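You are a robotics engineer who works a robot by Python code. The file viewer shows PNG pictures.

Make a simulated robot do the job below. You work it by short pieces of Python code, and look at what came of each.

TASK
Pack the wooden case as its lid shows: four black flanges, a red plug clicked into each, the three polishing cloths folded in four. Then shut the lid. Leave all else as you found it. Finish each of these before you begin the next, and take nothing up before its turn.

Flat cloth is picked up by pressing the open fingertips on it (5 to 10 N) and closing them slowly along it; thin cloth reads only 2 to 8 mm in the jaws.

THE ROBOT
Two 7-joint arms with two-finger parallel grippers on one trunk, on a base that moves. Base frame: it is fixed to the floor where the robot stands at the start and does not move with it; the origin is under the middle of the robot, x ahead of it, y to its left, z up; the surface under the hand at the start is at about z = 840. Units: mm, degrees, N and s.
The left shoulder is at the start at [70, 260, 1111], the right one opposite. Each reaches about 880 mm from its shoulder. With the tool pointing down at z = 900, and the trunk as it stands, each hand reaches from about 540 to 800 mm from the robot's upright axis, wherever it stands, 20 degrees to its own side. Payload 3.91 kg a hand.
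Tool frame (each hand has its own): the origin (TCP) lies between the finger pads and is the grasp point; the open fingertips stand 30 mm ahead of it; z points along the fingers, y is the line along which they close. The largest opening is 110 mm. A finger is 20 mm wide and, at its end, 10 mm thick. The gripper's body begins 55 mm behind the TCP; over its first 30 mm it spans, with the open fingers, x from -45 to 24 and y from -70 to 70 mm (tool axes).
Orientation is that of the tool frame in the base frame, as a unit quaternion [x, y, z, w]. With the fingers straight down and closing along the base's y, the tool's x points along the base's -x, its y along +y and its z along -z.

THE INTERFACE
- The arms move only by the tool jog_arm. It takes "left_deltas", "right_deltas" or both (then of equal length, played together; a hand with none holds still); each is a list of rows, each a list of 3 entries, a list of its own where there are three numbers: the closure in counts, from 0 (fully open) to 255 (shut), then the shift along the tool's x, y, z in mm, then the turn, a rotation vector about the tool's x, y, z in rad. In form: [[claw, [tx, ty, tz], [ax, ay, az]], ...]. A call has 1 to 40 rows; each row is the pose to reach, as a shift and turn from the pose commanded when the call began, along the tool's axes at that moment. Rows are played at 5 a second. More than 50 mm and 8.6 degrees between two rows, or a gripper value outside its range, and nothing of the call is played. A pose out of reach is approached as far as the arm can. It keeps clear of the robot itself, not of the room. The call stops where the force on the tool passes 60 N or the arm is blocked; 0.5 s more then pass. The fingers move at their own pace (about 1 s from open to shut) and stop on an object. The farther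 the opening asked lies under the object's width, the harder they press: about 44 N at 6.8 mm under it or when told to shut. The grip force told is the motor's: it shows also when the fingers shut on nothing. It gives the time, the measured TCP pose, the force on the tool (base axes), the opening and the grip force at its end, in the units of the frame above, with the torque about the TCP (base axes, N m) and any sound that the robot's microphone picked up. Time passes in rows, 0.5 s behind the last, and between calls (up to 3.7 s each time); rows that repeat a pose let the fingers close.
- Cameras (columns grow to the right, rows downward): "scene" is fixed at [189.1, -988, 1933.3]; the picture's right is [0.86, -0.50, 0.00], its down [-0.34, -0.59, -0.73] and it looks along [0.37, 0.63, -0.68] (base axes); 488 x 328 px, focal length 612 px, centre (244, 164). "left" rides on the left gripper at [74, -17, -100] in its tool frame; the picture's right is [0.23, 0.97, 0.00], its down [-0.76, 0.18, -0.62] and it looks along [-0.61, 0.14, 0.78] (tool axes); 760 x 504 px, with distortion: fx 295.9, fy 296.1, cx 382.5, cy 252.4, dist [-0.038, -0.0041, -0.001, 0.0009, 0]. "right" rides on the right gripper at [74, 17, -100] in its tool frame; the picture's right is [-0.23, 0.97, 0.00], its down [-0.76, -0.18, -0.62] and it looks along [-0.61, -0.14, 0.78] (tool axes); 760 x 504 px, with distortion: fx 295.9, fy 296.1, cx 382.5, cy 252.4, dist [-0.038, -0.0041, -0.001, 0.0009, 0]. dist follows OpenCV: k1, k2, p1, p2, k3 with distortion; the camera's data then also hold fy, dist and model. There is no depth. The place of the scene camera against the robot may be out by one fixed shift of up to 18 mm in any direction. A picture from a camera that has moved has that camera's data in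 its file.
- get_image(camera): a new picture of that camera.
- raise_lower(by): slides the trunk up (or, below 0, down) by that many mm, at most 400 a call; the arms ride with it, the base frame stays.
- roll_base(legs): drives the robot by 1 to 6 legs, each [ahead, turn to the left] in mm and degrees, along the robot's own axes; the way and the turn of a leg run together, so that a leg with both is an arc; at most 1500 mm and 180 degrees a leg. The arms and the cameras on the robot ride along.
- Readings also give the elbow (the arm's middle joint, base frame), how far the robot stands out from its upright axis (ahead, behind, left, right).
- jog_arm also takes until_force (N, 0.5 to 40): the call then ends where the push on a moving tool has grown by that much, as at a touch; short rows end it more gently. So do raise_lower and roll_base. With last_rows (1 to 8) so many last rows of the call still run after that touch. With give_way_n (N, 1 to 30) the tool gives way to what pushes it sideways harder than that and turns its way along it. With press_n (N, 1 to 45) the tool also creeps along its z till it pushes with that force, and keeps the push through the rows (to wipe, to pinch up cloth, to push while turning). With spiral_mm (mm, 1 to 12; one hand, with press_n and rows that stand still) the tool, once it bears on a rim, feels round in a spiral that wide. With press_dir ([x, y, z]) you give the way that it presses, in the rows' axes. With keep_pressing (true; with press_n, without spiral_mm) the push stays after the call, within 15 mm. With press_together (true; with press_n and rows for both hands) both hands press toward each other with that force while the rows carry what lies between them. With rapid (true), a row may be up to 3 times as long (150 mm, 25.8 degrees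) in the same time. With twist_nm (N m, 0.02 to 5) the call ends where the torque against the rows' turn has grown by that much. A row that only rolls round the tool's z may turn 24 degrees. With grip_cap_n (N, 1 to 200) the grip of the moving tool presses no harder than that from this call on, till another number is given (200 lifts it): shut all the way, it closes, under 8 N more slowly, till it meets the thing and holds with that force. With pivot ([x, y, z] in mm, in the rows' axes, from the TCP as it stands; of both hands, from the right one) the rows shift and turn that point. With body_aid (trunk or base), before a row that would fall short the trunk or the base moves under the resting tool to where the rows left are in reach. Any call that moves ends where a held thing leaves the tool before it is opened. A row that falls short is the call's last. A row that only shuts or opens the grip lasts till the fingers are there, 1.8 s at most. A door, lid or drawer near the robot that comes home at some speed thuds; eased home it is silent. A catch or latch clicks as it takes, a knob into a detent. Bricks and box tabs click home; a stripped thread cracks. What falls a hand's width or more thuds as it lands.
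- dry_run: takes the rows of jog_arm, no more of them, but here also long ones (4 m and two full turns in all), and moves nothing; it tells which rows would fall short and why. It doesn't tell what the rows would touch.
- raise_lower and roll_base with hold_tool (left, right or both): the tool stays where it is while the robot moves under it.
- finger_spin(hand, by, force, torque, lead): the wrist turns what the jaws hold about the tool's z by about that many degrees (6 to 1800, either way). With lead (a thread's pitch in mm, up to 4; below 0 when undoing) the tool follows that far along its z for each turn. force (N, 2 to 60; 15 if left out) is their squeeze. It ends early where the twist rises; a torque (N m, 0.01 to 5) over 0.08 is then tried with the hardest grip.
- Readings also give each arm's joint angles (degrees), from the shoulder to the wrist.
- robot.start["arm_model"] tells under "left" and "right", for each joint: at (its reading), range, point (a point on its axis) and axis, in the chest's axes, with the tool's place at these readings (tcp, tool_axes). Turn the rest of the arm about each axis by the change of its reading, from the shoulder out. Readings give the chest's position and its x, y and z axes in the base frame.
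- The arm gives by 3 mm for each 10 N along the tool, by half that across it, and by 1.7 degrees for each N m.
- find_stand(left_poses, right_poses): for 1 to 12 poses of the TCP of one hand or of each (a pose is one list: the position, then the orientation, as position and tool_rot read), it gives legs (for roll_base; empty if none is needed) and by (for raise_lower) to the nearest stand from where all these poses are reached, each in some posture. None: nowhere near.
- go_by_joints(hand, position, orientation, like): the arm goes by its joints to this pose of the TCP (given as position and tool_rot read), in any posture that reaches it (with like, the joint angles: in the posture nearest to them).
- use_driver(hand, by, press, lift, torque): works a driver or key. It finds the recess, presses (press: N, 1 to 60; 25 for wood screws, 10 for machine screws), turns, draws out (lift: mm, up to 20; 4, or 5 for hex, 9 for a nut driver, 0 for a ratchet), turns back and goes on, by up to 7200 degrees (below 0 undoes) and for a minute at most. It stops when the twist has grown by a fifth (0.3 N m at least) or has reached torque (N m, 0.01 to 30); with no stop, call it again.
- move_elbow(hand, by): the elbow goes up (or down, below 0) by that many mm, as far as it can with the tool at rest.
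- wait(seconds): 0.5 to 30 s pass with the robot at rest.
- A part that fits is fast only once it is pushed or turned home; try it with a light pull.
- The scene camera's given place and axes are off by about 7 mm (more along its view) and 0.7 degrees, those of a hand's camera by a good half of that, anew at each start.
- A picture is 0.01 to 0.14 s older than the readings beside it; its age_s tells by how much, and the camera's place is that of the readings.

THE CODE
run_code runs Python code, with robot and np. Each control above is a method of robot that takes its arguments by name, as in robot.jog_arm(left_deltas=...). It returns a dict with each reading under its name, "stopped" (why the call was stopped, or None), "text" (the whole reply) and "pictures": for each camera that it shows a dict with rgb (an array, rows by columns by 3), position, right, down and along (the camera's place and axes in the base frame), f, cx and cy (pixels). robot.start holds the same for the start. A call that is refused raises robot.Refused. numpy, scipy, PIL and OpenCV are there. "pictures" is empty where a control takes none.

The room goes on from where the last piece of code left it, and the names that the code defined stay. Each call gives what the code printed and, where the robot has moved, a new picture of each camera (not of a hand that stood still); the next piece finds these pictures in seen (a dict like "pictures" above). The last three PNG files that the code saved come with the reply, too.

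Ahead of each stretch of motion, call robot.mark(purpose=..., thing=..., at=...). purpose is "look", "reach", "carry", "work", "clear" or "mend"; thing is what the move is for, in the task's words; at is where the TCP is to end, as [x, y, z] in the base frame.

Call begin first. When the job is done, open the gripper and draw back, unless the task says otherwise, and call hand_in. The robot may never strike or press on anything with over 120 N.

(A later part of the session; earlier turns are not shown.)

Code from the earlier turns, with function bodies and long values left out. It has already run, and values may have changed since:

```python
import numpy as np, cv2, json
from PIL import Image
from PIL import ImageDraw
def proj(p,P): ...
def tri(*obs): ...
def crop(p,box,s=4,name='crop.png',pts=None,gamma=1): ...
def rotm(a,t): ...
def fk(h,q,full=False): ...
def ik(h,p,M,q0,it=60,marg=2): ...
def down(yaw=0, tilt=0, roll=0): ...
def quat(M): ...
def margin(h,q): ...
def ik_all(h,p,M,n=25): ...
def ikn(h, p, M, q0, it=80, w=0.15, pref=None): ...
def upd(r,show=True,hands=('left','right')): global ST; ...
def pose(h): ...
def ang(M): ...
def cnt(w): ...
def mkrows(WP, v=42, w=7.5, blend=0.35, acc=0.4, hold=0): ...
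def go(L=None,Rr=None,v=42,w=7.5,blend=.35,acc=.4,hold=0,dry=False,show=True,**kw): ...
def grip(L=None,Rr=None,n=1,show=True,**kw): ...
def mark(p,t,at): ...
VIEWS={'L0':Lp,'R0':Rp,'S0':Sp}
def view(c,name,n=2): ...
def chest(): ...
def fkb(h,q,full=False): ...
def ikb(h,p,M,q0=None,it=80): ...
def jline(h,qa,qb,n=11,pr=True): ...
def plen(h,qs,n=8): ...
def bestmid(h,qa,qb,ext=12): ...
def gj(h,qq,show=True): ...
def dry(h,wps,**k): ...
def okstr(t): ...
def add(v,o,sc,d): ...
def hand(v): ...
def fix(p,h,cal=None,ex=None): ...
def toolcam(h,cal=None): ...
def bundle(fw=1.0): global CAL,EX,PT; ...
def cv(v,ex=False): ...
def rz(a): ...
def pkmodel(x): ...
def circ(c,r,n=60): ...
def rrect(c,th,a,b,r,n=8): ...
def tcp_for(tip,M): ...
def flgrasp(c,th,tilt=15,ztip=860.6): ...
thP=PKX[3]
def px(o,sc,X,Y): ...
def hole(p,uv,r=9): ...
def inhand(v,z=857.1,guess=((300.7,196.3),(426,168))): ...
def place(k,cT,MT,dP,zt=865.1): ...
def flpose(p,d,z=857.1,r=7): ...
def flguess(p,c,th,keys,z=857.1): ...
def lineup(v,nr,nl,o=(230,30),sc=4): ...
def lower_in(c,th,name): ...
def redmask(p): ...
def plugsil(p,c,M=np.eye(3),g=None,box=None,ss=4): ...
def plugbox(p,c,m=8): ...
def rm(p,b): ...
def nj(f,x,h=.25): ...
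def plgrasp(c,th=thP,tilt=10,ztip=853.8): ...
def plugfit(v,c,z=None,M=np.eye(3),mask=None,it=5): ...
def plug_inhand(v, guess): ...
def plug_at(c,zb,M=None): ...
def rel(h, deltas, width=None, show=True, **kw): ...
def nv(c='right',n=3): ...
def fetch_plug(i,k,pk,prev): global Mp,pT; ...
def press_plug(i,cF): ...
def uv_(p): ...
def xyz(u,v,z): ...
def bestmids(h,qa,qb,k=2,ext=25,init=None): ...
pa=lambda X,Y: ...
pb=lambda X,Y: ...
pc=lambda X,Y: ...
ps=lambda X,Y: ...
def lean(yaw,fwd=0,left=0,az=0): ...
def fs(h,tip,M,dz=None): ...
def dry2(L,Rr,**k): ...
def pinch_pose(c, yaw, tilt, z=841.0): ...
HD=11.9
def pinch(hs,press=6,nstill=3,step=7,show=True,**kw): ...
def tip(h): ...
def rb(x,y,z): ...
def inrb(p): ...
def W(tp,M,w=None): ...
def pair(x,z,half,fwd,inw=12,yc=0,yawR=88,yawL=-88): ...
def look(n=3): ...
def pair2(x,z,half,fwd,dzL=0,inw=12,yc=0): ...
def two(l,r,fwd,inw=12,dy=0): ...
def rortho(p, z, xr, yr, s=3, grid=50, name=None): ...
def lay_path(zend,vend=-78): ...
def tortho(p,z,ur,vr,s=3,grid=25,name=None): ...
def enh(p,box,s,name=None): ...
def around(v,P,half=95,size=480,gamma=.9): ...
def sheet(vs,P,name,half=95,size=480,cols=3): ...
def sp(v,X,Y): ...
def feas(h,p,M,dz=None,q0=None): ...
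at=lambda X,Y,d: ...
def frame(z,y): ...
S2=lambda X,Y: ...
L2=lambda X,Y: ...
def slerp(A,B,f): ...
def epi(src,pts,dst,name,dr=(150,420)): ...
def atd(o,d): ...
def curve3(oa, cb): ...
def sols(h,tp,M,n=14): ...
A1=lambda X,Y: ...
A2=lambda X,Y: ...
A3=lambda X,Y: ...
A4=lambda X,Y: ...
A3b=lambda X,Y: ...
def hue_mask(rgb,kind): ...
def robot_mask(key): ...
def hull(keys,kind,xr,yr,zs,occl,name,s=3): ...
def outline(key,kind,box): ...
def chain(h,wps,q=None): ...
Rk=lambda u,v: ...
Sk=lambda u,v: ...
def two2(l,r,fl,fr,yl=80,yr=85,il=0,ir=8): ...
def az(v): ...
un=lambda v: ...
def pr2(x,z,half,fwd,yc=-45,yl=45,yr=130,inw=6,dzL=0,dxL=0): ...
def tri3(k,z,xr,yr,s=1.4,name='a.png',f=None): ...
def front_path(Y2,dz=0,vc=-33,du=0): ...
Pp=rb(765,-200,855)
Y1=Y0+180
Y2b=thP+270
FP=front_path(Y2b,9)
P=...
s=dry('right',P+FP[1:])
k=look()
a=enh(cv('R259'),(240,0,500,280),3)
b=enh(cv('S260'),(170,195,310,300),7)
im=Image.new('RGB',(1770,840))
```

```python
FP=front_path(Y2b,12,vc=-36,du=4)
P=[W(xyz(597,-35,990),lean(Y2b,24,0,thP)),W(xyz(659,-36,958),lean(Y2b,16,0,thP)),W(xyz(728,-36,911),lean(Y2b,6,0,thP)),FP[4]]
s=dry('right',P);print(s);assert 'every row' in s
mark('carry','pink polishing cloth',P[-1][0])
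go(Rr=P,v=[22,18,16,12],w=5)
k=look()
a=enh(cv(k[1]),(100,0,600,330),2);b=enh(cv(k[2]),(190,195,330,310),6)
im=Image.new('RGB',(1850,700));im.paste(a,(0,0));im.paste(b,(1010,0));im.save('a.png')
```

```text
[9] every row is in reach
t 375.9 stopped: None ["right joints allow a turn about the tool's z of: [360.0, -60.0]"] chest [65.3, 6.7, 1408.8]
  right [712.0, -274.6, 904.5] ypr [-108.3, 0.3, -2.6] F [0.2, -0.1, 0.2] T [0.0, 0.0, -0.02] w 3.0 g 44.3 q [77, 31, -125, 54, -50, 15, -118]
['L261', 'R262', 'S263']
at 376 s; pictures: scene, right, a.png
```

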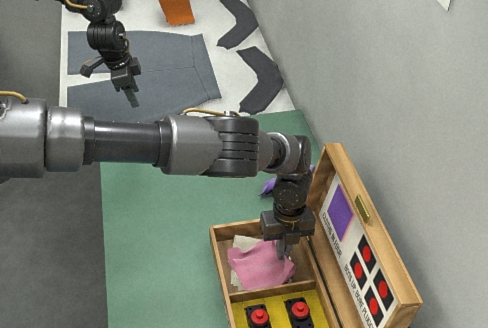

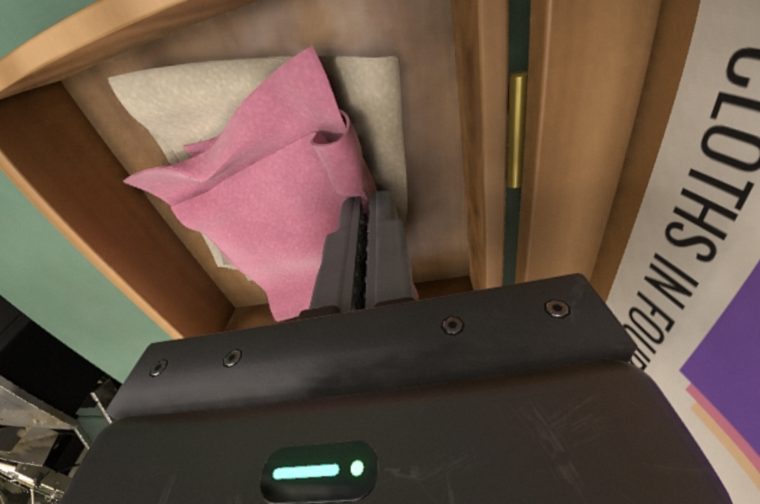

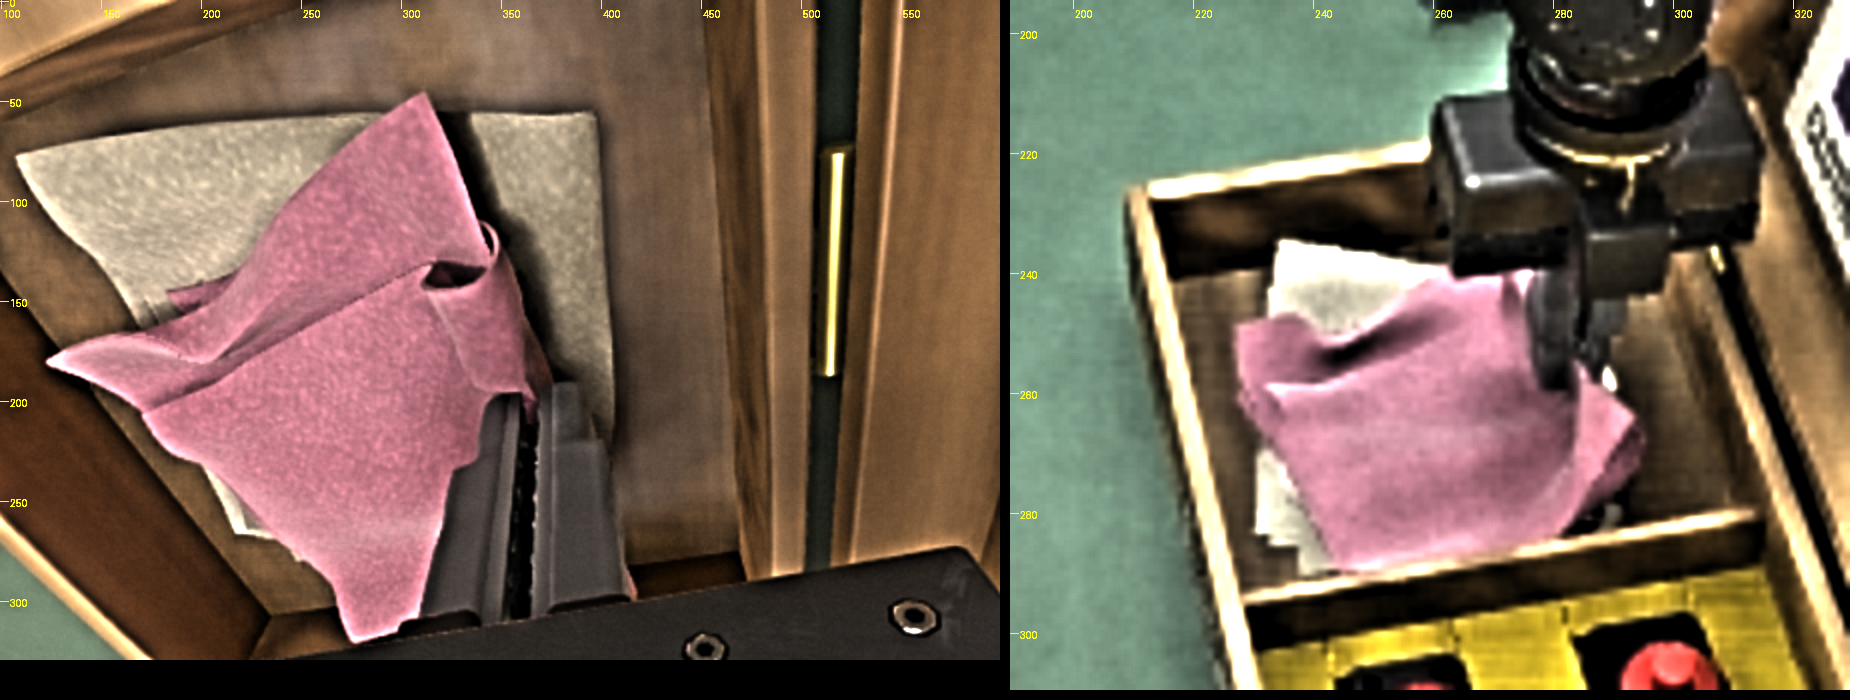

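```python
tri3(['R262','S263'],866,(590,840),(-150,100),3,'b.png',f=tortho)
R_,S_=cv('R262'),cv('S263')
for n,a,b in(('lowL',(123,181),(227-1,249-2)),('topL',(171,206),(232-1,259-2)),('foldL',(277,320),(245-1,289-2)),('creamC',(108,78),(234-1,234-2))):
    r=tri((R_,a),(S_,b));print(n,uv_(r[0]).round(1),r[1])
```

```text
lowL [643.7   7.8 877. ] [2.1, 2.1]
topL [650.5 -14.3 867.7] [1.4, 1.4]
foldL [ 666.2 -108.8  875.3] [6.8, 6.8]
creamC [668.4  49.2 874.5] [3.4, 3.4]
at 376 s; pictures: b.png
```

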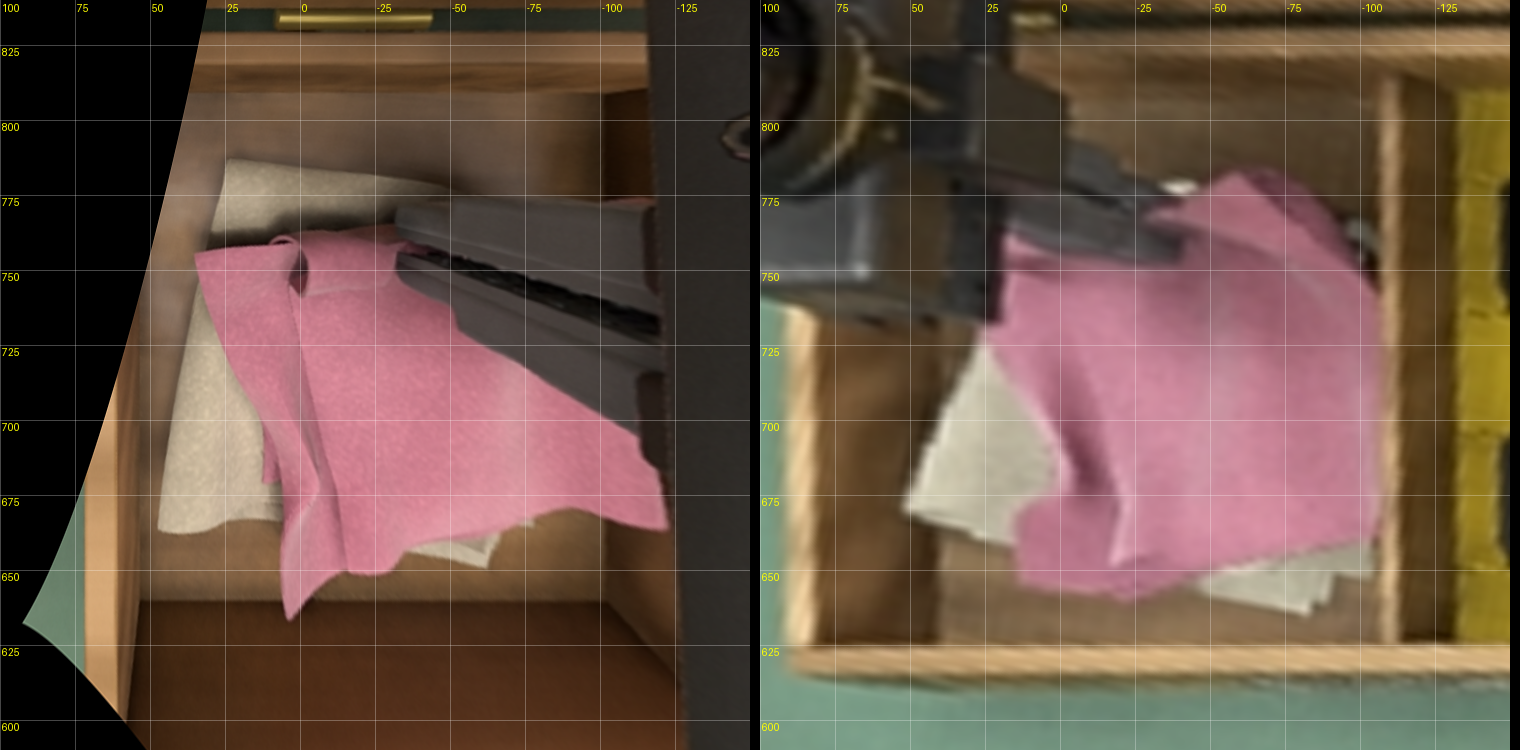

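```python
M=lean(Y2b,-3,0,thP)
P=[W(xyz(765,-36,875),M,10),W(xyz(773,-36,877),M,26),W(xyz(775,-36,895),M,28),W(xyz(765,-30,945),lean(Y2b,2,0,thP),30)]
s=dry('right',P);print(s);assert 'every row' in s
mark('clear','pink polishing cloth',P[-1][0])
go(Rr=P,v=[3,4,10,22],w=5,blend=.2)
k=look()
a=enh(cv(k[1]),(100,0,600,330),2);b=enh(cv(k[2]),(190,195,330,310),6)
im=Image.new('RGB',(1850,700));im.paste(a,(0,0));im.paste(b,(1010,0));im.save('a.png')
tri3(k[1:],868,(590,840),(-150,100),3,'b.png',f=tortho)
```

```text
[5] every row is in reach
t 378.6 stopped: None ["right joints allow a turn about the tool's z of: [300.0, -70.0]"] chest [65.3, 6.7, 1408.8]
  right [715.7, -270.1, 974.8] ypr [-108.2, -0.0, 1.7] F [0.7, 0.1, 0.5] T [-0.02, 0.1, -0.02] w 28.4 g 0.0 q [86, 37, -123, 70, -55, 6, -113]
['L264', 'R265', 'S266']
at 379 s; pictures: scene, right, a.png, b.png
```

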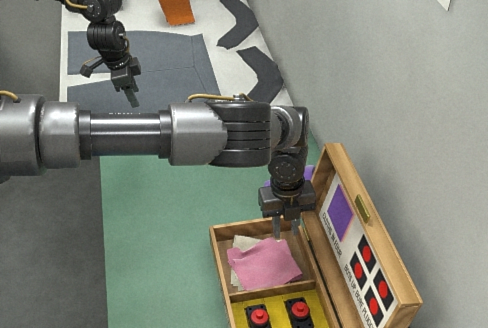

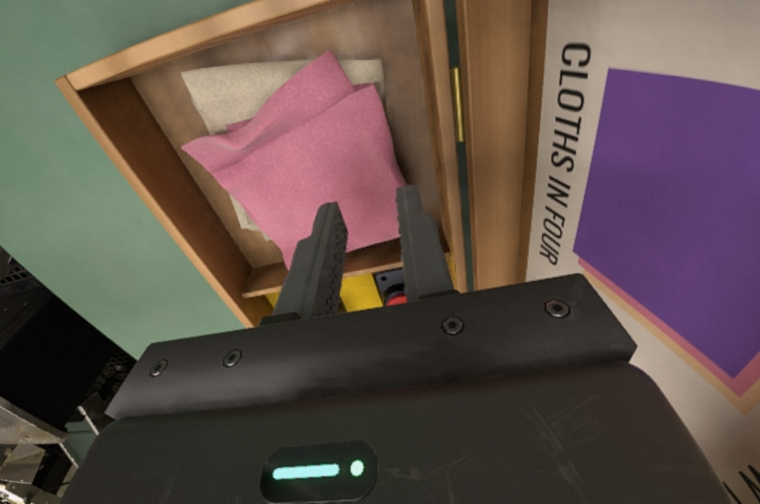

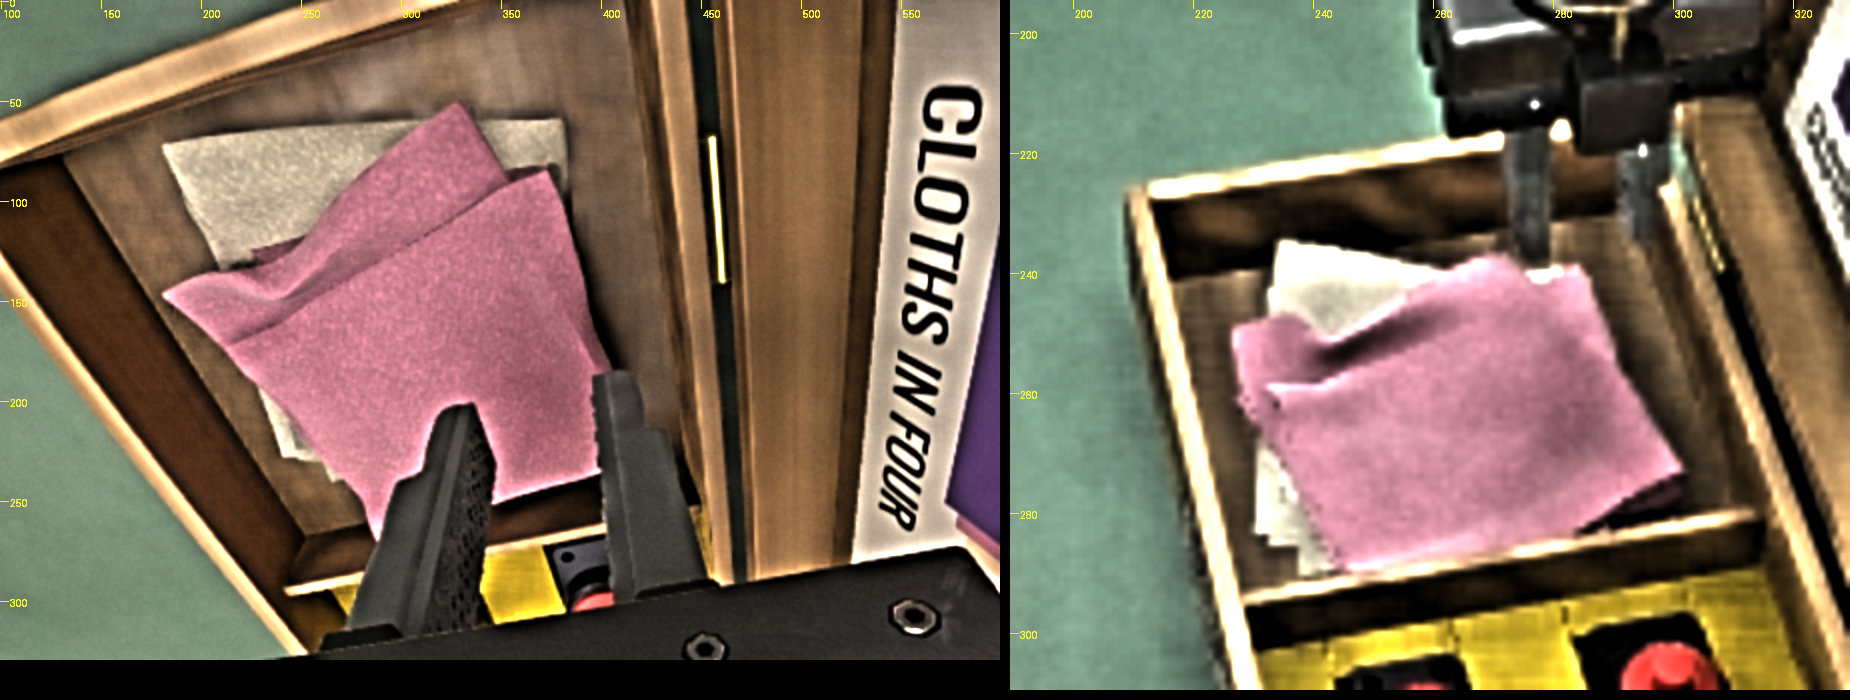

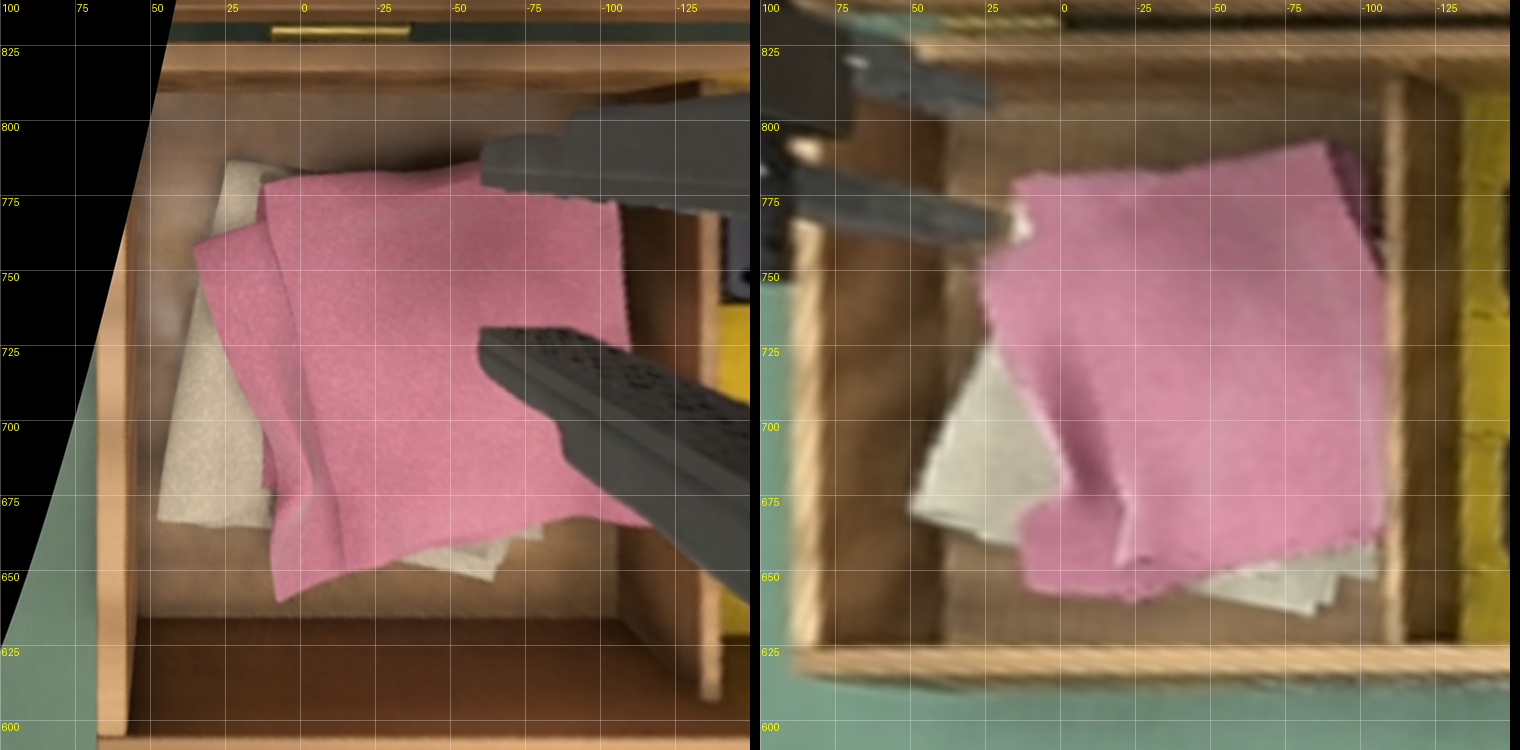

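```python
a=crop(cv('R262'),(110,110,260,260),6,None,gamma=.8);b=crop(cv('R265'),(170,90,320,240),6,None,gamma=.8)
im=Image.new('RGB',(1810,900));im.paste(a,(0,0));im.paste(b,(910,0));im.save('a.png')
```

```text
at 379 s; pictures: a.png
```

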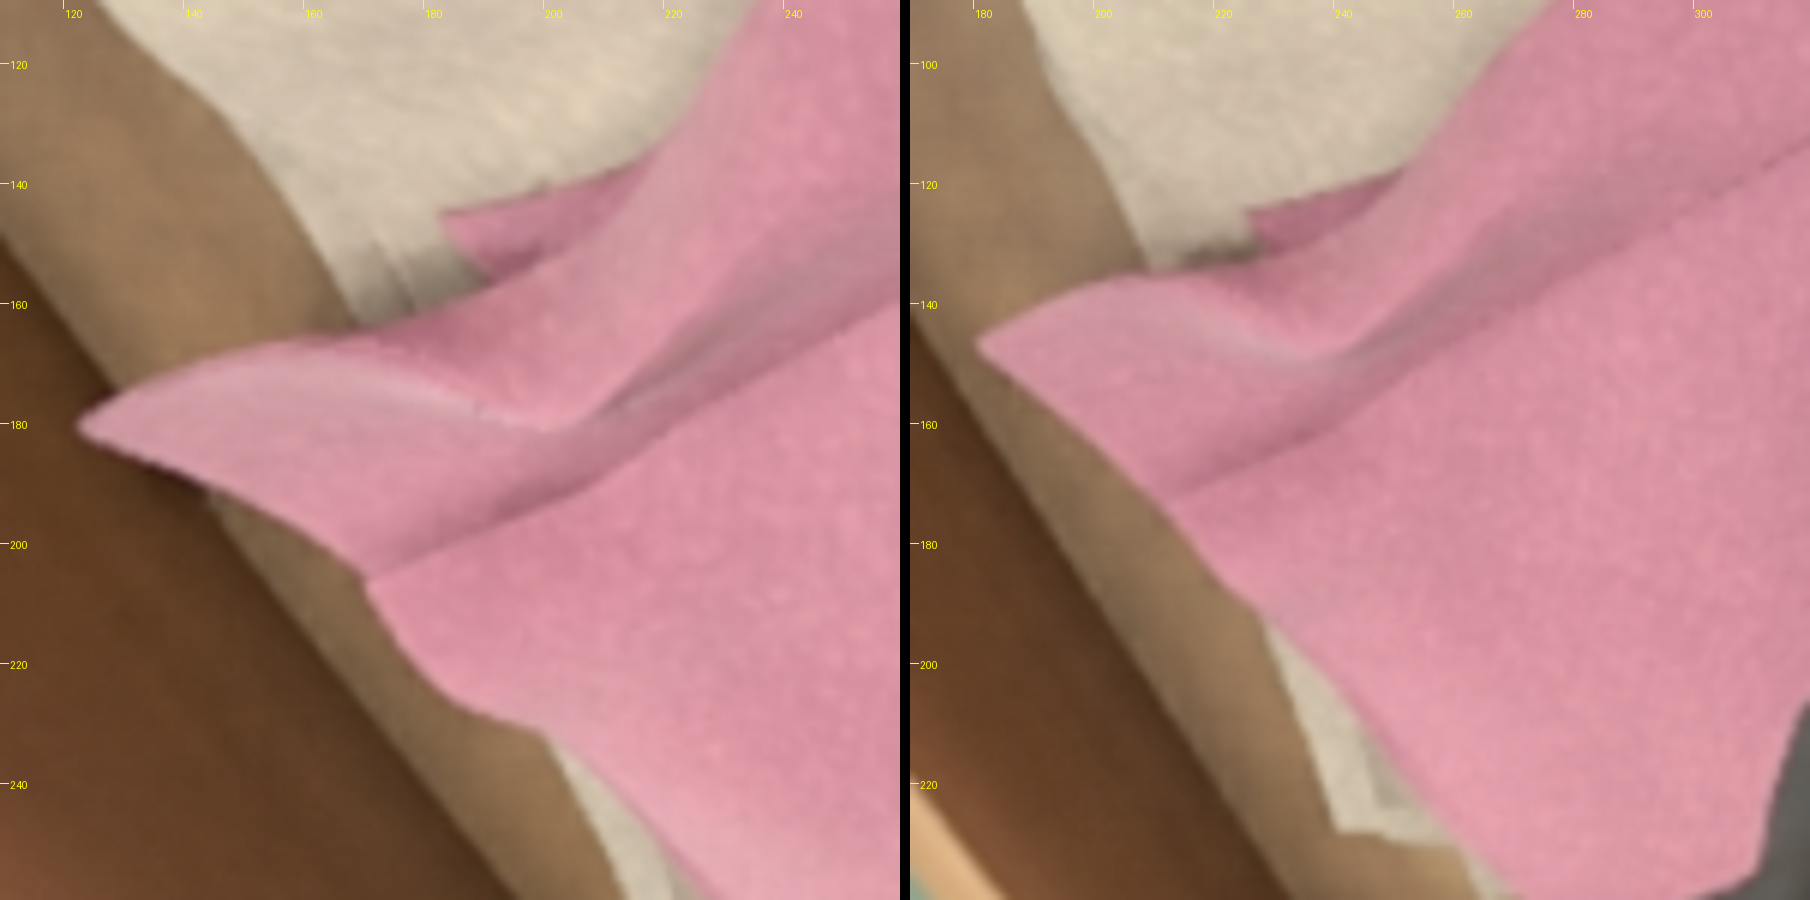

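```python
A_,B_=cv('R262'),cv('R265')
for n,a,b in(('topInner',(122,180),(180,146.5)),('topOuter',(170,206),(212,173)),('lowInner',(182.5,144.5),(225,124.5)),('creamC',(108,78),(181,72)),('creamR',(217,266),(241,227.5)),('foldFront',(277,320),(288,270)),('innerSpine',(312,46),(329,51)),('creamFarL',(398,56),(381,60))):
    r=tri((A_,a),(B_,b));print(n,uv_(r[0]).round(1),r[1])
```

```text
topInner [645.6   8.3 876.8] [1.1, 1.1]
topOuter [647.4 -16.3 863.7] [0.0, 0.0]
lowInner [671.   11.2 855.5] [0.0, 0.0]
creamC [669.6  47.2 872.1] [0.3, 0.3]
creamR [636.  -72.  851.4] [0.2, 0.2]
foldFront [ 665.9 -117.6  868.2] [1.4, 1.4]
innerSpine [759.7  35.7 882.9] [0.2, 0.2]
creamFarL [787.2  19.8 821.3] [0.1, 0.1]
at 379 s; pictures: none, as the robot has not moved
```

```python
def pcrop(v,sc=None,pad=12,gam=.8,size=620):
    p=cv(v);m=hue_mask(p['rgb'],'purple').astype(np.uint8);c=proj(p,Pp)
    n,lab,st,cen=cv2.connectedComponentsWithStats(m)
    i=1+np.argmin([np.linalg.norm(cen[j]-c)+(1000 if st[j,4]<150 else 0) for j in range(1,n)])
    x,y,w,h=st[i,:4];box=(int(x-pad),int(y-pad),int(x+w+pad),int(y+h+pad));s=sc or max(1,int(size/max(w+2*pad,h+2*pad)))
    return crop(p,box,s,None,gamma=gam),box,s
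allv=[]
for v in VIEWS:
    if v[0]=='S': continue
    p=cv(v);c=proj(p,Pp)
    if np.isnan(c).any() or not(0<c[0]<760 and 0<c[1]<504): continue
    m=hue_mask(p['rgb'],'purple').astype(bool);x0,y0=int(c[0]),int(c[1]);n=m[max(0,y0-70):y0+70,max(0,x0-70):x0+70].sum()
    if n>900 and not any(np.linalg.norm(p['position']-q[2])<15 and q[0]>=n*.9 for q in allv): allv.append((int(n),v,p['position']))
for n,v,p in allv: print(v,n,inrb(p).round(), round(np.linalg.norm(p-Pp)))
```

```text
L0 2282 [ 302. -131. 1331.] 667
R0 1137 [ 127. -534. 1295.] 844
L1 1467 [ 302. -131. 1630.] 905
R2 2421 [ 153. -464. 1042.] 692
R3 1767 [ 147. -396. 1014.] 668
R4 1581 [ 146. -382.  968.] 655
R9 2651 [ 189. -230.  968.] 587
R26 4234 [ 265. -253.  969.] 516
R30 1203 [ 357. -182.  969.] 424
L40 5386 [ 499.  -80. 1254.] 495
L41 3480 [ 442.   11. 1032.] 424
R42 2922 [ 332. -298. 1050.] 485
L43 4368 [ 496.  109. 1033.] 447
R44 3764 [ 450. -216. 1050.] 371
R47 1384 [ 454.  -92. 1010.] 364
L58 1273 [ 408.  197. 1027.] 561
R59 6385 [ 404. -205. 1041.] 406
R62 9820 [ 559. -224.  958.] 232
R69 14861 [ 555. -233. 1031.] 276
L71 2230 [ 551.  276. 1046.] 556
R78 7405 [ 496. -124. 1103.] 374
R80 7587 [ 435. -383.  985.] 399
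L92 1863 [541. 305. 993.] 569
L113 4255 [519. 123. 920.] 411
L116 5628 [557. 103. 925.] 374
R126 6510 [362. -82. 971.] 435
L134 7317 [ 604.   38. 1322.] 548
L140 1759 [ 567.   12. 1367.] 588
L147 2225 [ 567.   12. 1367.] 588
L150 2527 [ 561.  -11. 1357.] 574
L153 4045 [ 561.  -11. 1357.] 574
L177 7039 [ 628.    0. 1342.] 544
R178 6505 [385. -59. 954.] 417
L192 3042 [ 578.  112. 1241.] 530
L198 2109 [ 553.  176. 1267.] 597
R238 10040 [ 588. -238. 1227.] 414
L240 3738 [ 390.   15. 1051.] 474
at 379 s; pictures: none, as the robot has not moved
```

```python
vs=['R69','R62','R238','L134','L116','R78','R80','R178','L40']
im=Image.new('RGB',(3*660,3*600));PC={}
for i,v in enumerate(vs):
    a,box,s=pcrop(v,size=640);o=(i%3*660,i//3*600);im.paste(a.crop((0,0,650,590)),o);PC[v]=(box,s,o)
    ImageDraw.Draw(im).text((o[0]+30,o[1]+25),v,fill=(0,255,255))
im.save('a.png');print(PC)
```

```text
{'R69': ((-12, -12, 214, 216), 2, (0, 0)), 'R62': ((-12, 27, 121, 278), 2, (660, 0)), 'R238': ((407, -12, 561, 133), 4, (1320, 0)), 'L134': ((511, 119, 659, 261), 4, (0, 600)), 'L116': ((208, 35, 366, 176), 4, (660, 600)), 'R78': ((396, 143, 554, 267), 4, (1320, 600)), 'R80': ((633, 123, 772, 302), 3, (0, 1200)), 'R178': ((81, 83, 262, 181), 3, (660, 1200)), 'L40': ((253, 93, 380, 220), 5, (1320, 1200))}
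at 379 s; pictures: a.png
```

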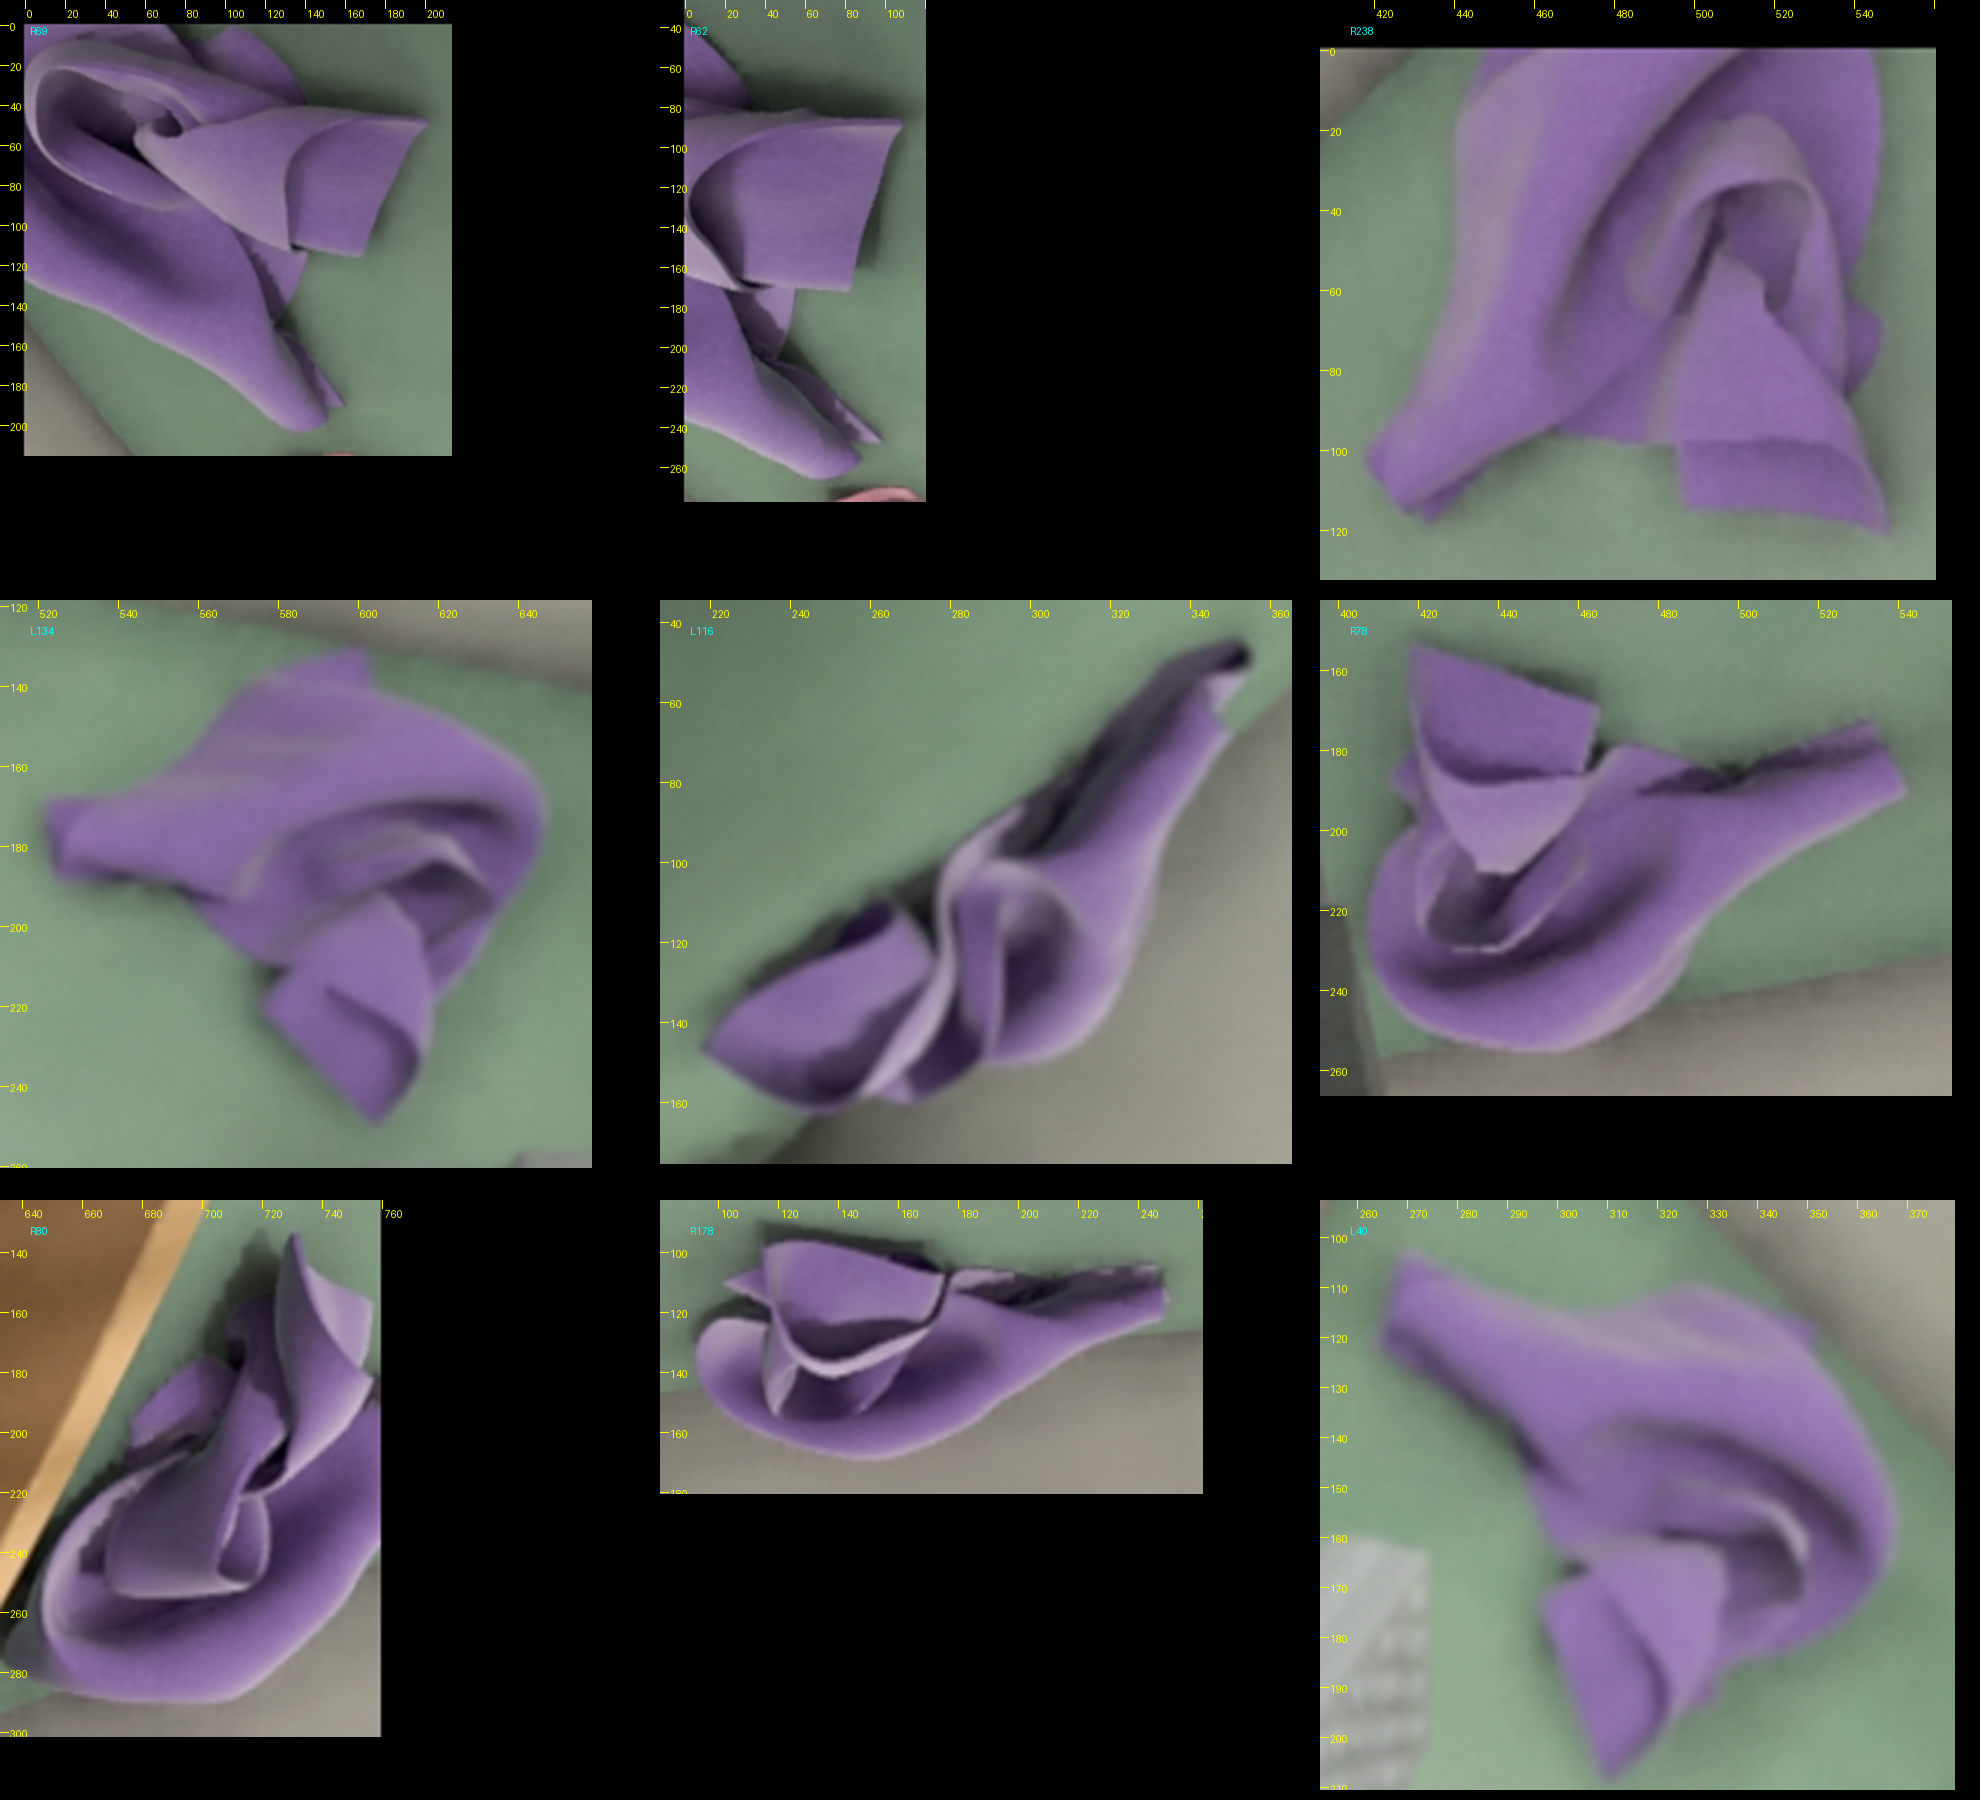

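```python
def pc(v,X,Y): box,s,o=PC[v];return (cv(v),px(box[:2],s,X-o[0],Y-o[1]))
Q=dict(
A=[('R69',430,120),('R62',903,120),('R238',1891,537),('L134',378,1125),('L116',703,1050),('R78',1412,645),('L40',1608,1782)],
A2=[('R69',360,257),('R62',851,290),('R238',1683,508),('L134',262,1008),('R78',1598,706),('L40',1541,1607)],
A3=[('R69',290,250),('R62',745,290),('R238',1672,440),('R78',1592,776)],
Blow=[('R69',346,407),('R62',883,442),('R238',1428,524),('R78',1874,721)],
Bup=[('R69',329,420),('R62',863,458),('R238',1407,513),('R78',1878,738)],
Bend=[('R238',1367,460),('L134',48,800),('R78',1906,790),('L40',1406,1252)],
C=[('L134',364,648),('L40',1818,1328)],
D=[('R69',235,28),('R238',1882,325),('R78',1392,775),('L40',1715,1700)],
E=[('R69',306,254),('R62',796,288),('R78',1620,745)],
F=[('R69',275,322),('R62',778,357),('R238',1550,432),('R78',1742,775)],
apexIn=[('R69',135,140),('R238',1720,252),('L134',385,893)])
PP={}
for n,o in Q.items():
    X,e=tri(*[pc(*a) for a in o]);PP[n]=X;print(n,inrb(X).round(0),e)
tri3(['R238','L134','L40'],855,(640,900),(-320,-60),2.3,'a.png')
```

```text
A [ 679. -212.  848.] [0.6, 0.8, 0.6, 2.4, 0.9, 3.1, 0.5]
A2 [ 732. -186.  850.] [0.5, 0.4, 1.1, 2.4, 3.8, 2.2]
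A3 [ 742. -199.  863.] [0.9, 1.2, 0.6, 2.0]
Blow [ 805. -133.  844.] [1.0, 1.4, 1.5, 2.4]
Bup [ 809. -133.  851.] [1.5, 1.2, 2.7, 3.9]
Bend [ 840. -135.  846.] [1.1, 1.2, 2.5, 1.5]
C [ 883. -281.  836.] [0.2, 0.2]
D [ 720. -249.  842.] [1.0, 0.8, 1.9, 1.7]
E [ 751. -192.  849.] [0.6, 2.0, 1.4]
F [ 787. -175.  849.] [1.7, 1.2, 4.0, 4.3]
apexIn [ 768. -240.  854.] [0.6, 0.8, 0.5]
at 379 s; pictures: a.png
```

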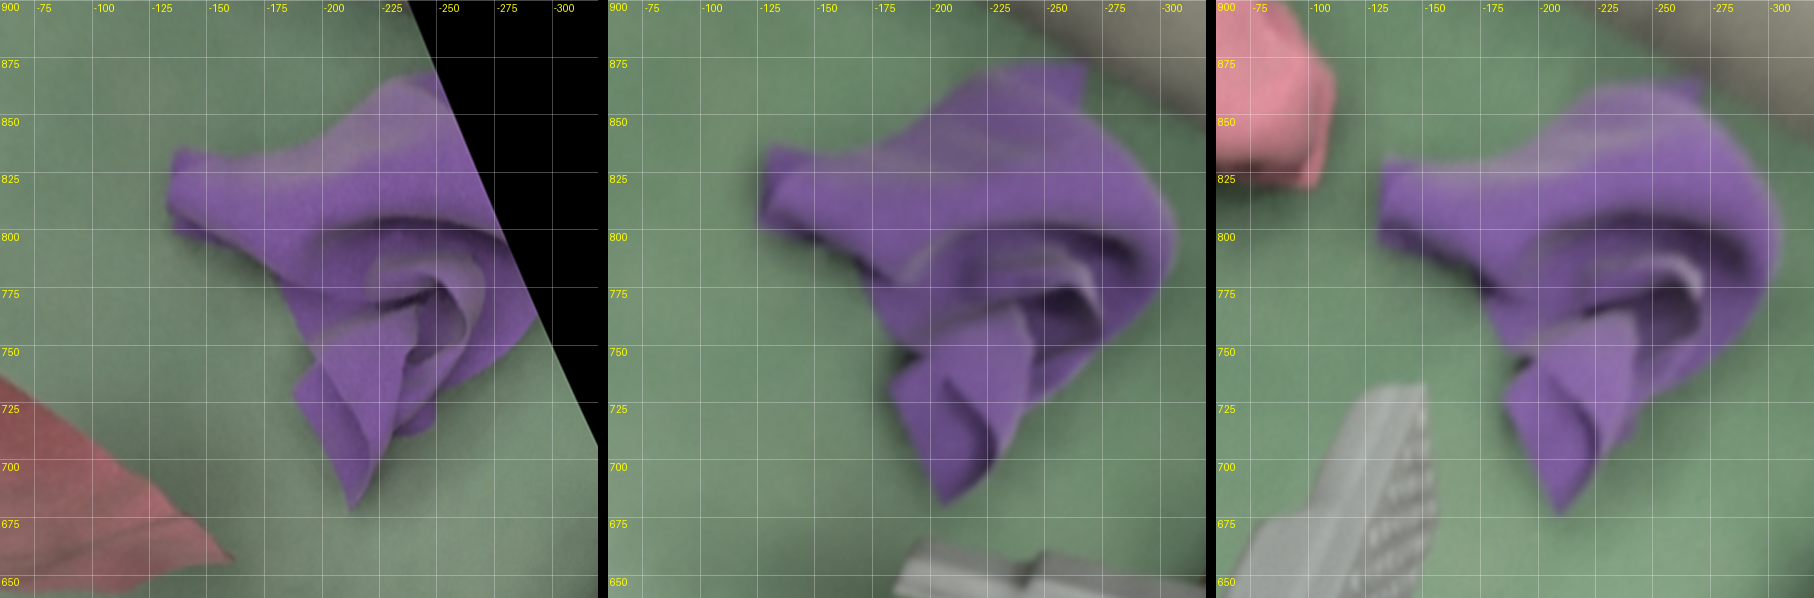

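```python
ims=[enh(cv('R69'),(60,20,215,215),4).rotate(-90,expand=True),enh(cv('R62'),(0,70,120,280),4).rotate(-90,expand=True),enh(cv('L116'),(208,35,366,176),5).rotate(180-40,expand=False),enh(cv('R78'),(400,143,554,230),6).rotate(180),enh(cv('R178'),(85,85,260,150),5).rotate(180),enh(cv('R126'),(60,80,235,145),5).rotate(180)]
im=Image.new('RGB',(1800,1700))
for a,o in zip(ims,[(0,0),(900,0),(0,630),(850,560),(0,1350),(900,1350)]): im.paste(a,o)
im.save('a.png')
```

```text
at 379 s; pictures: a.png
```

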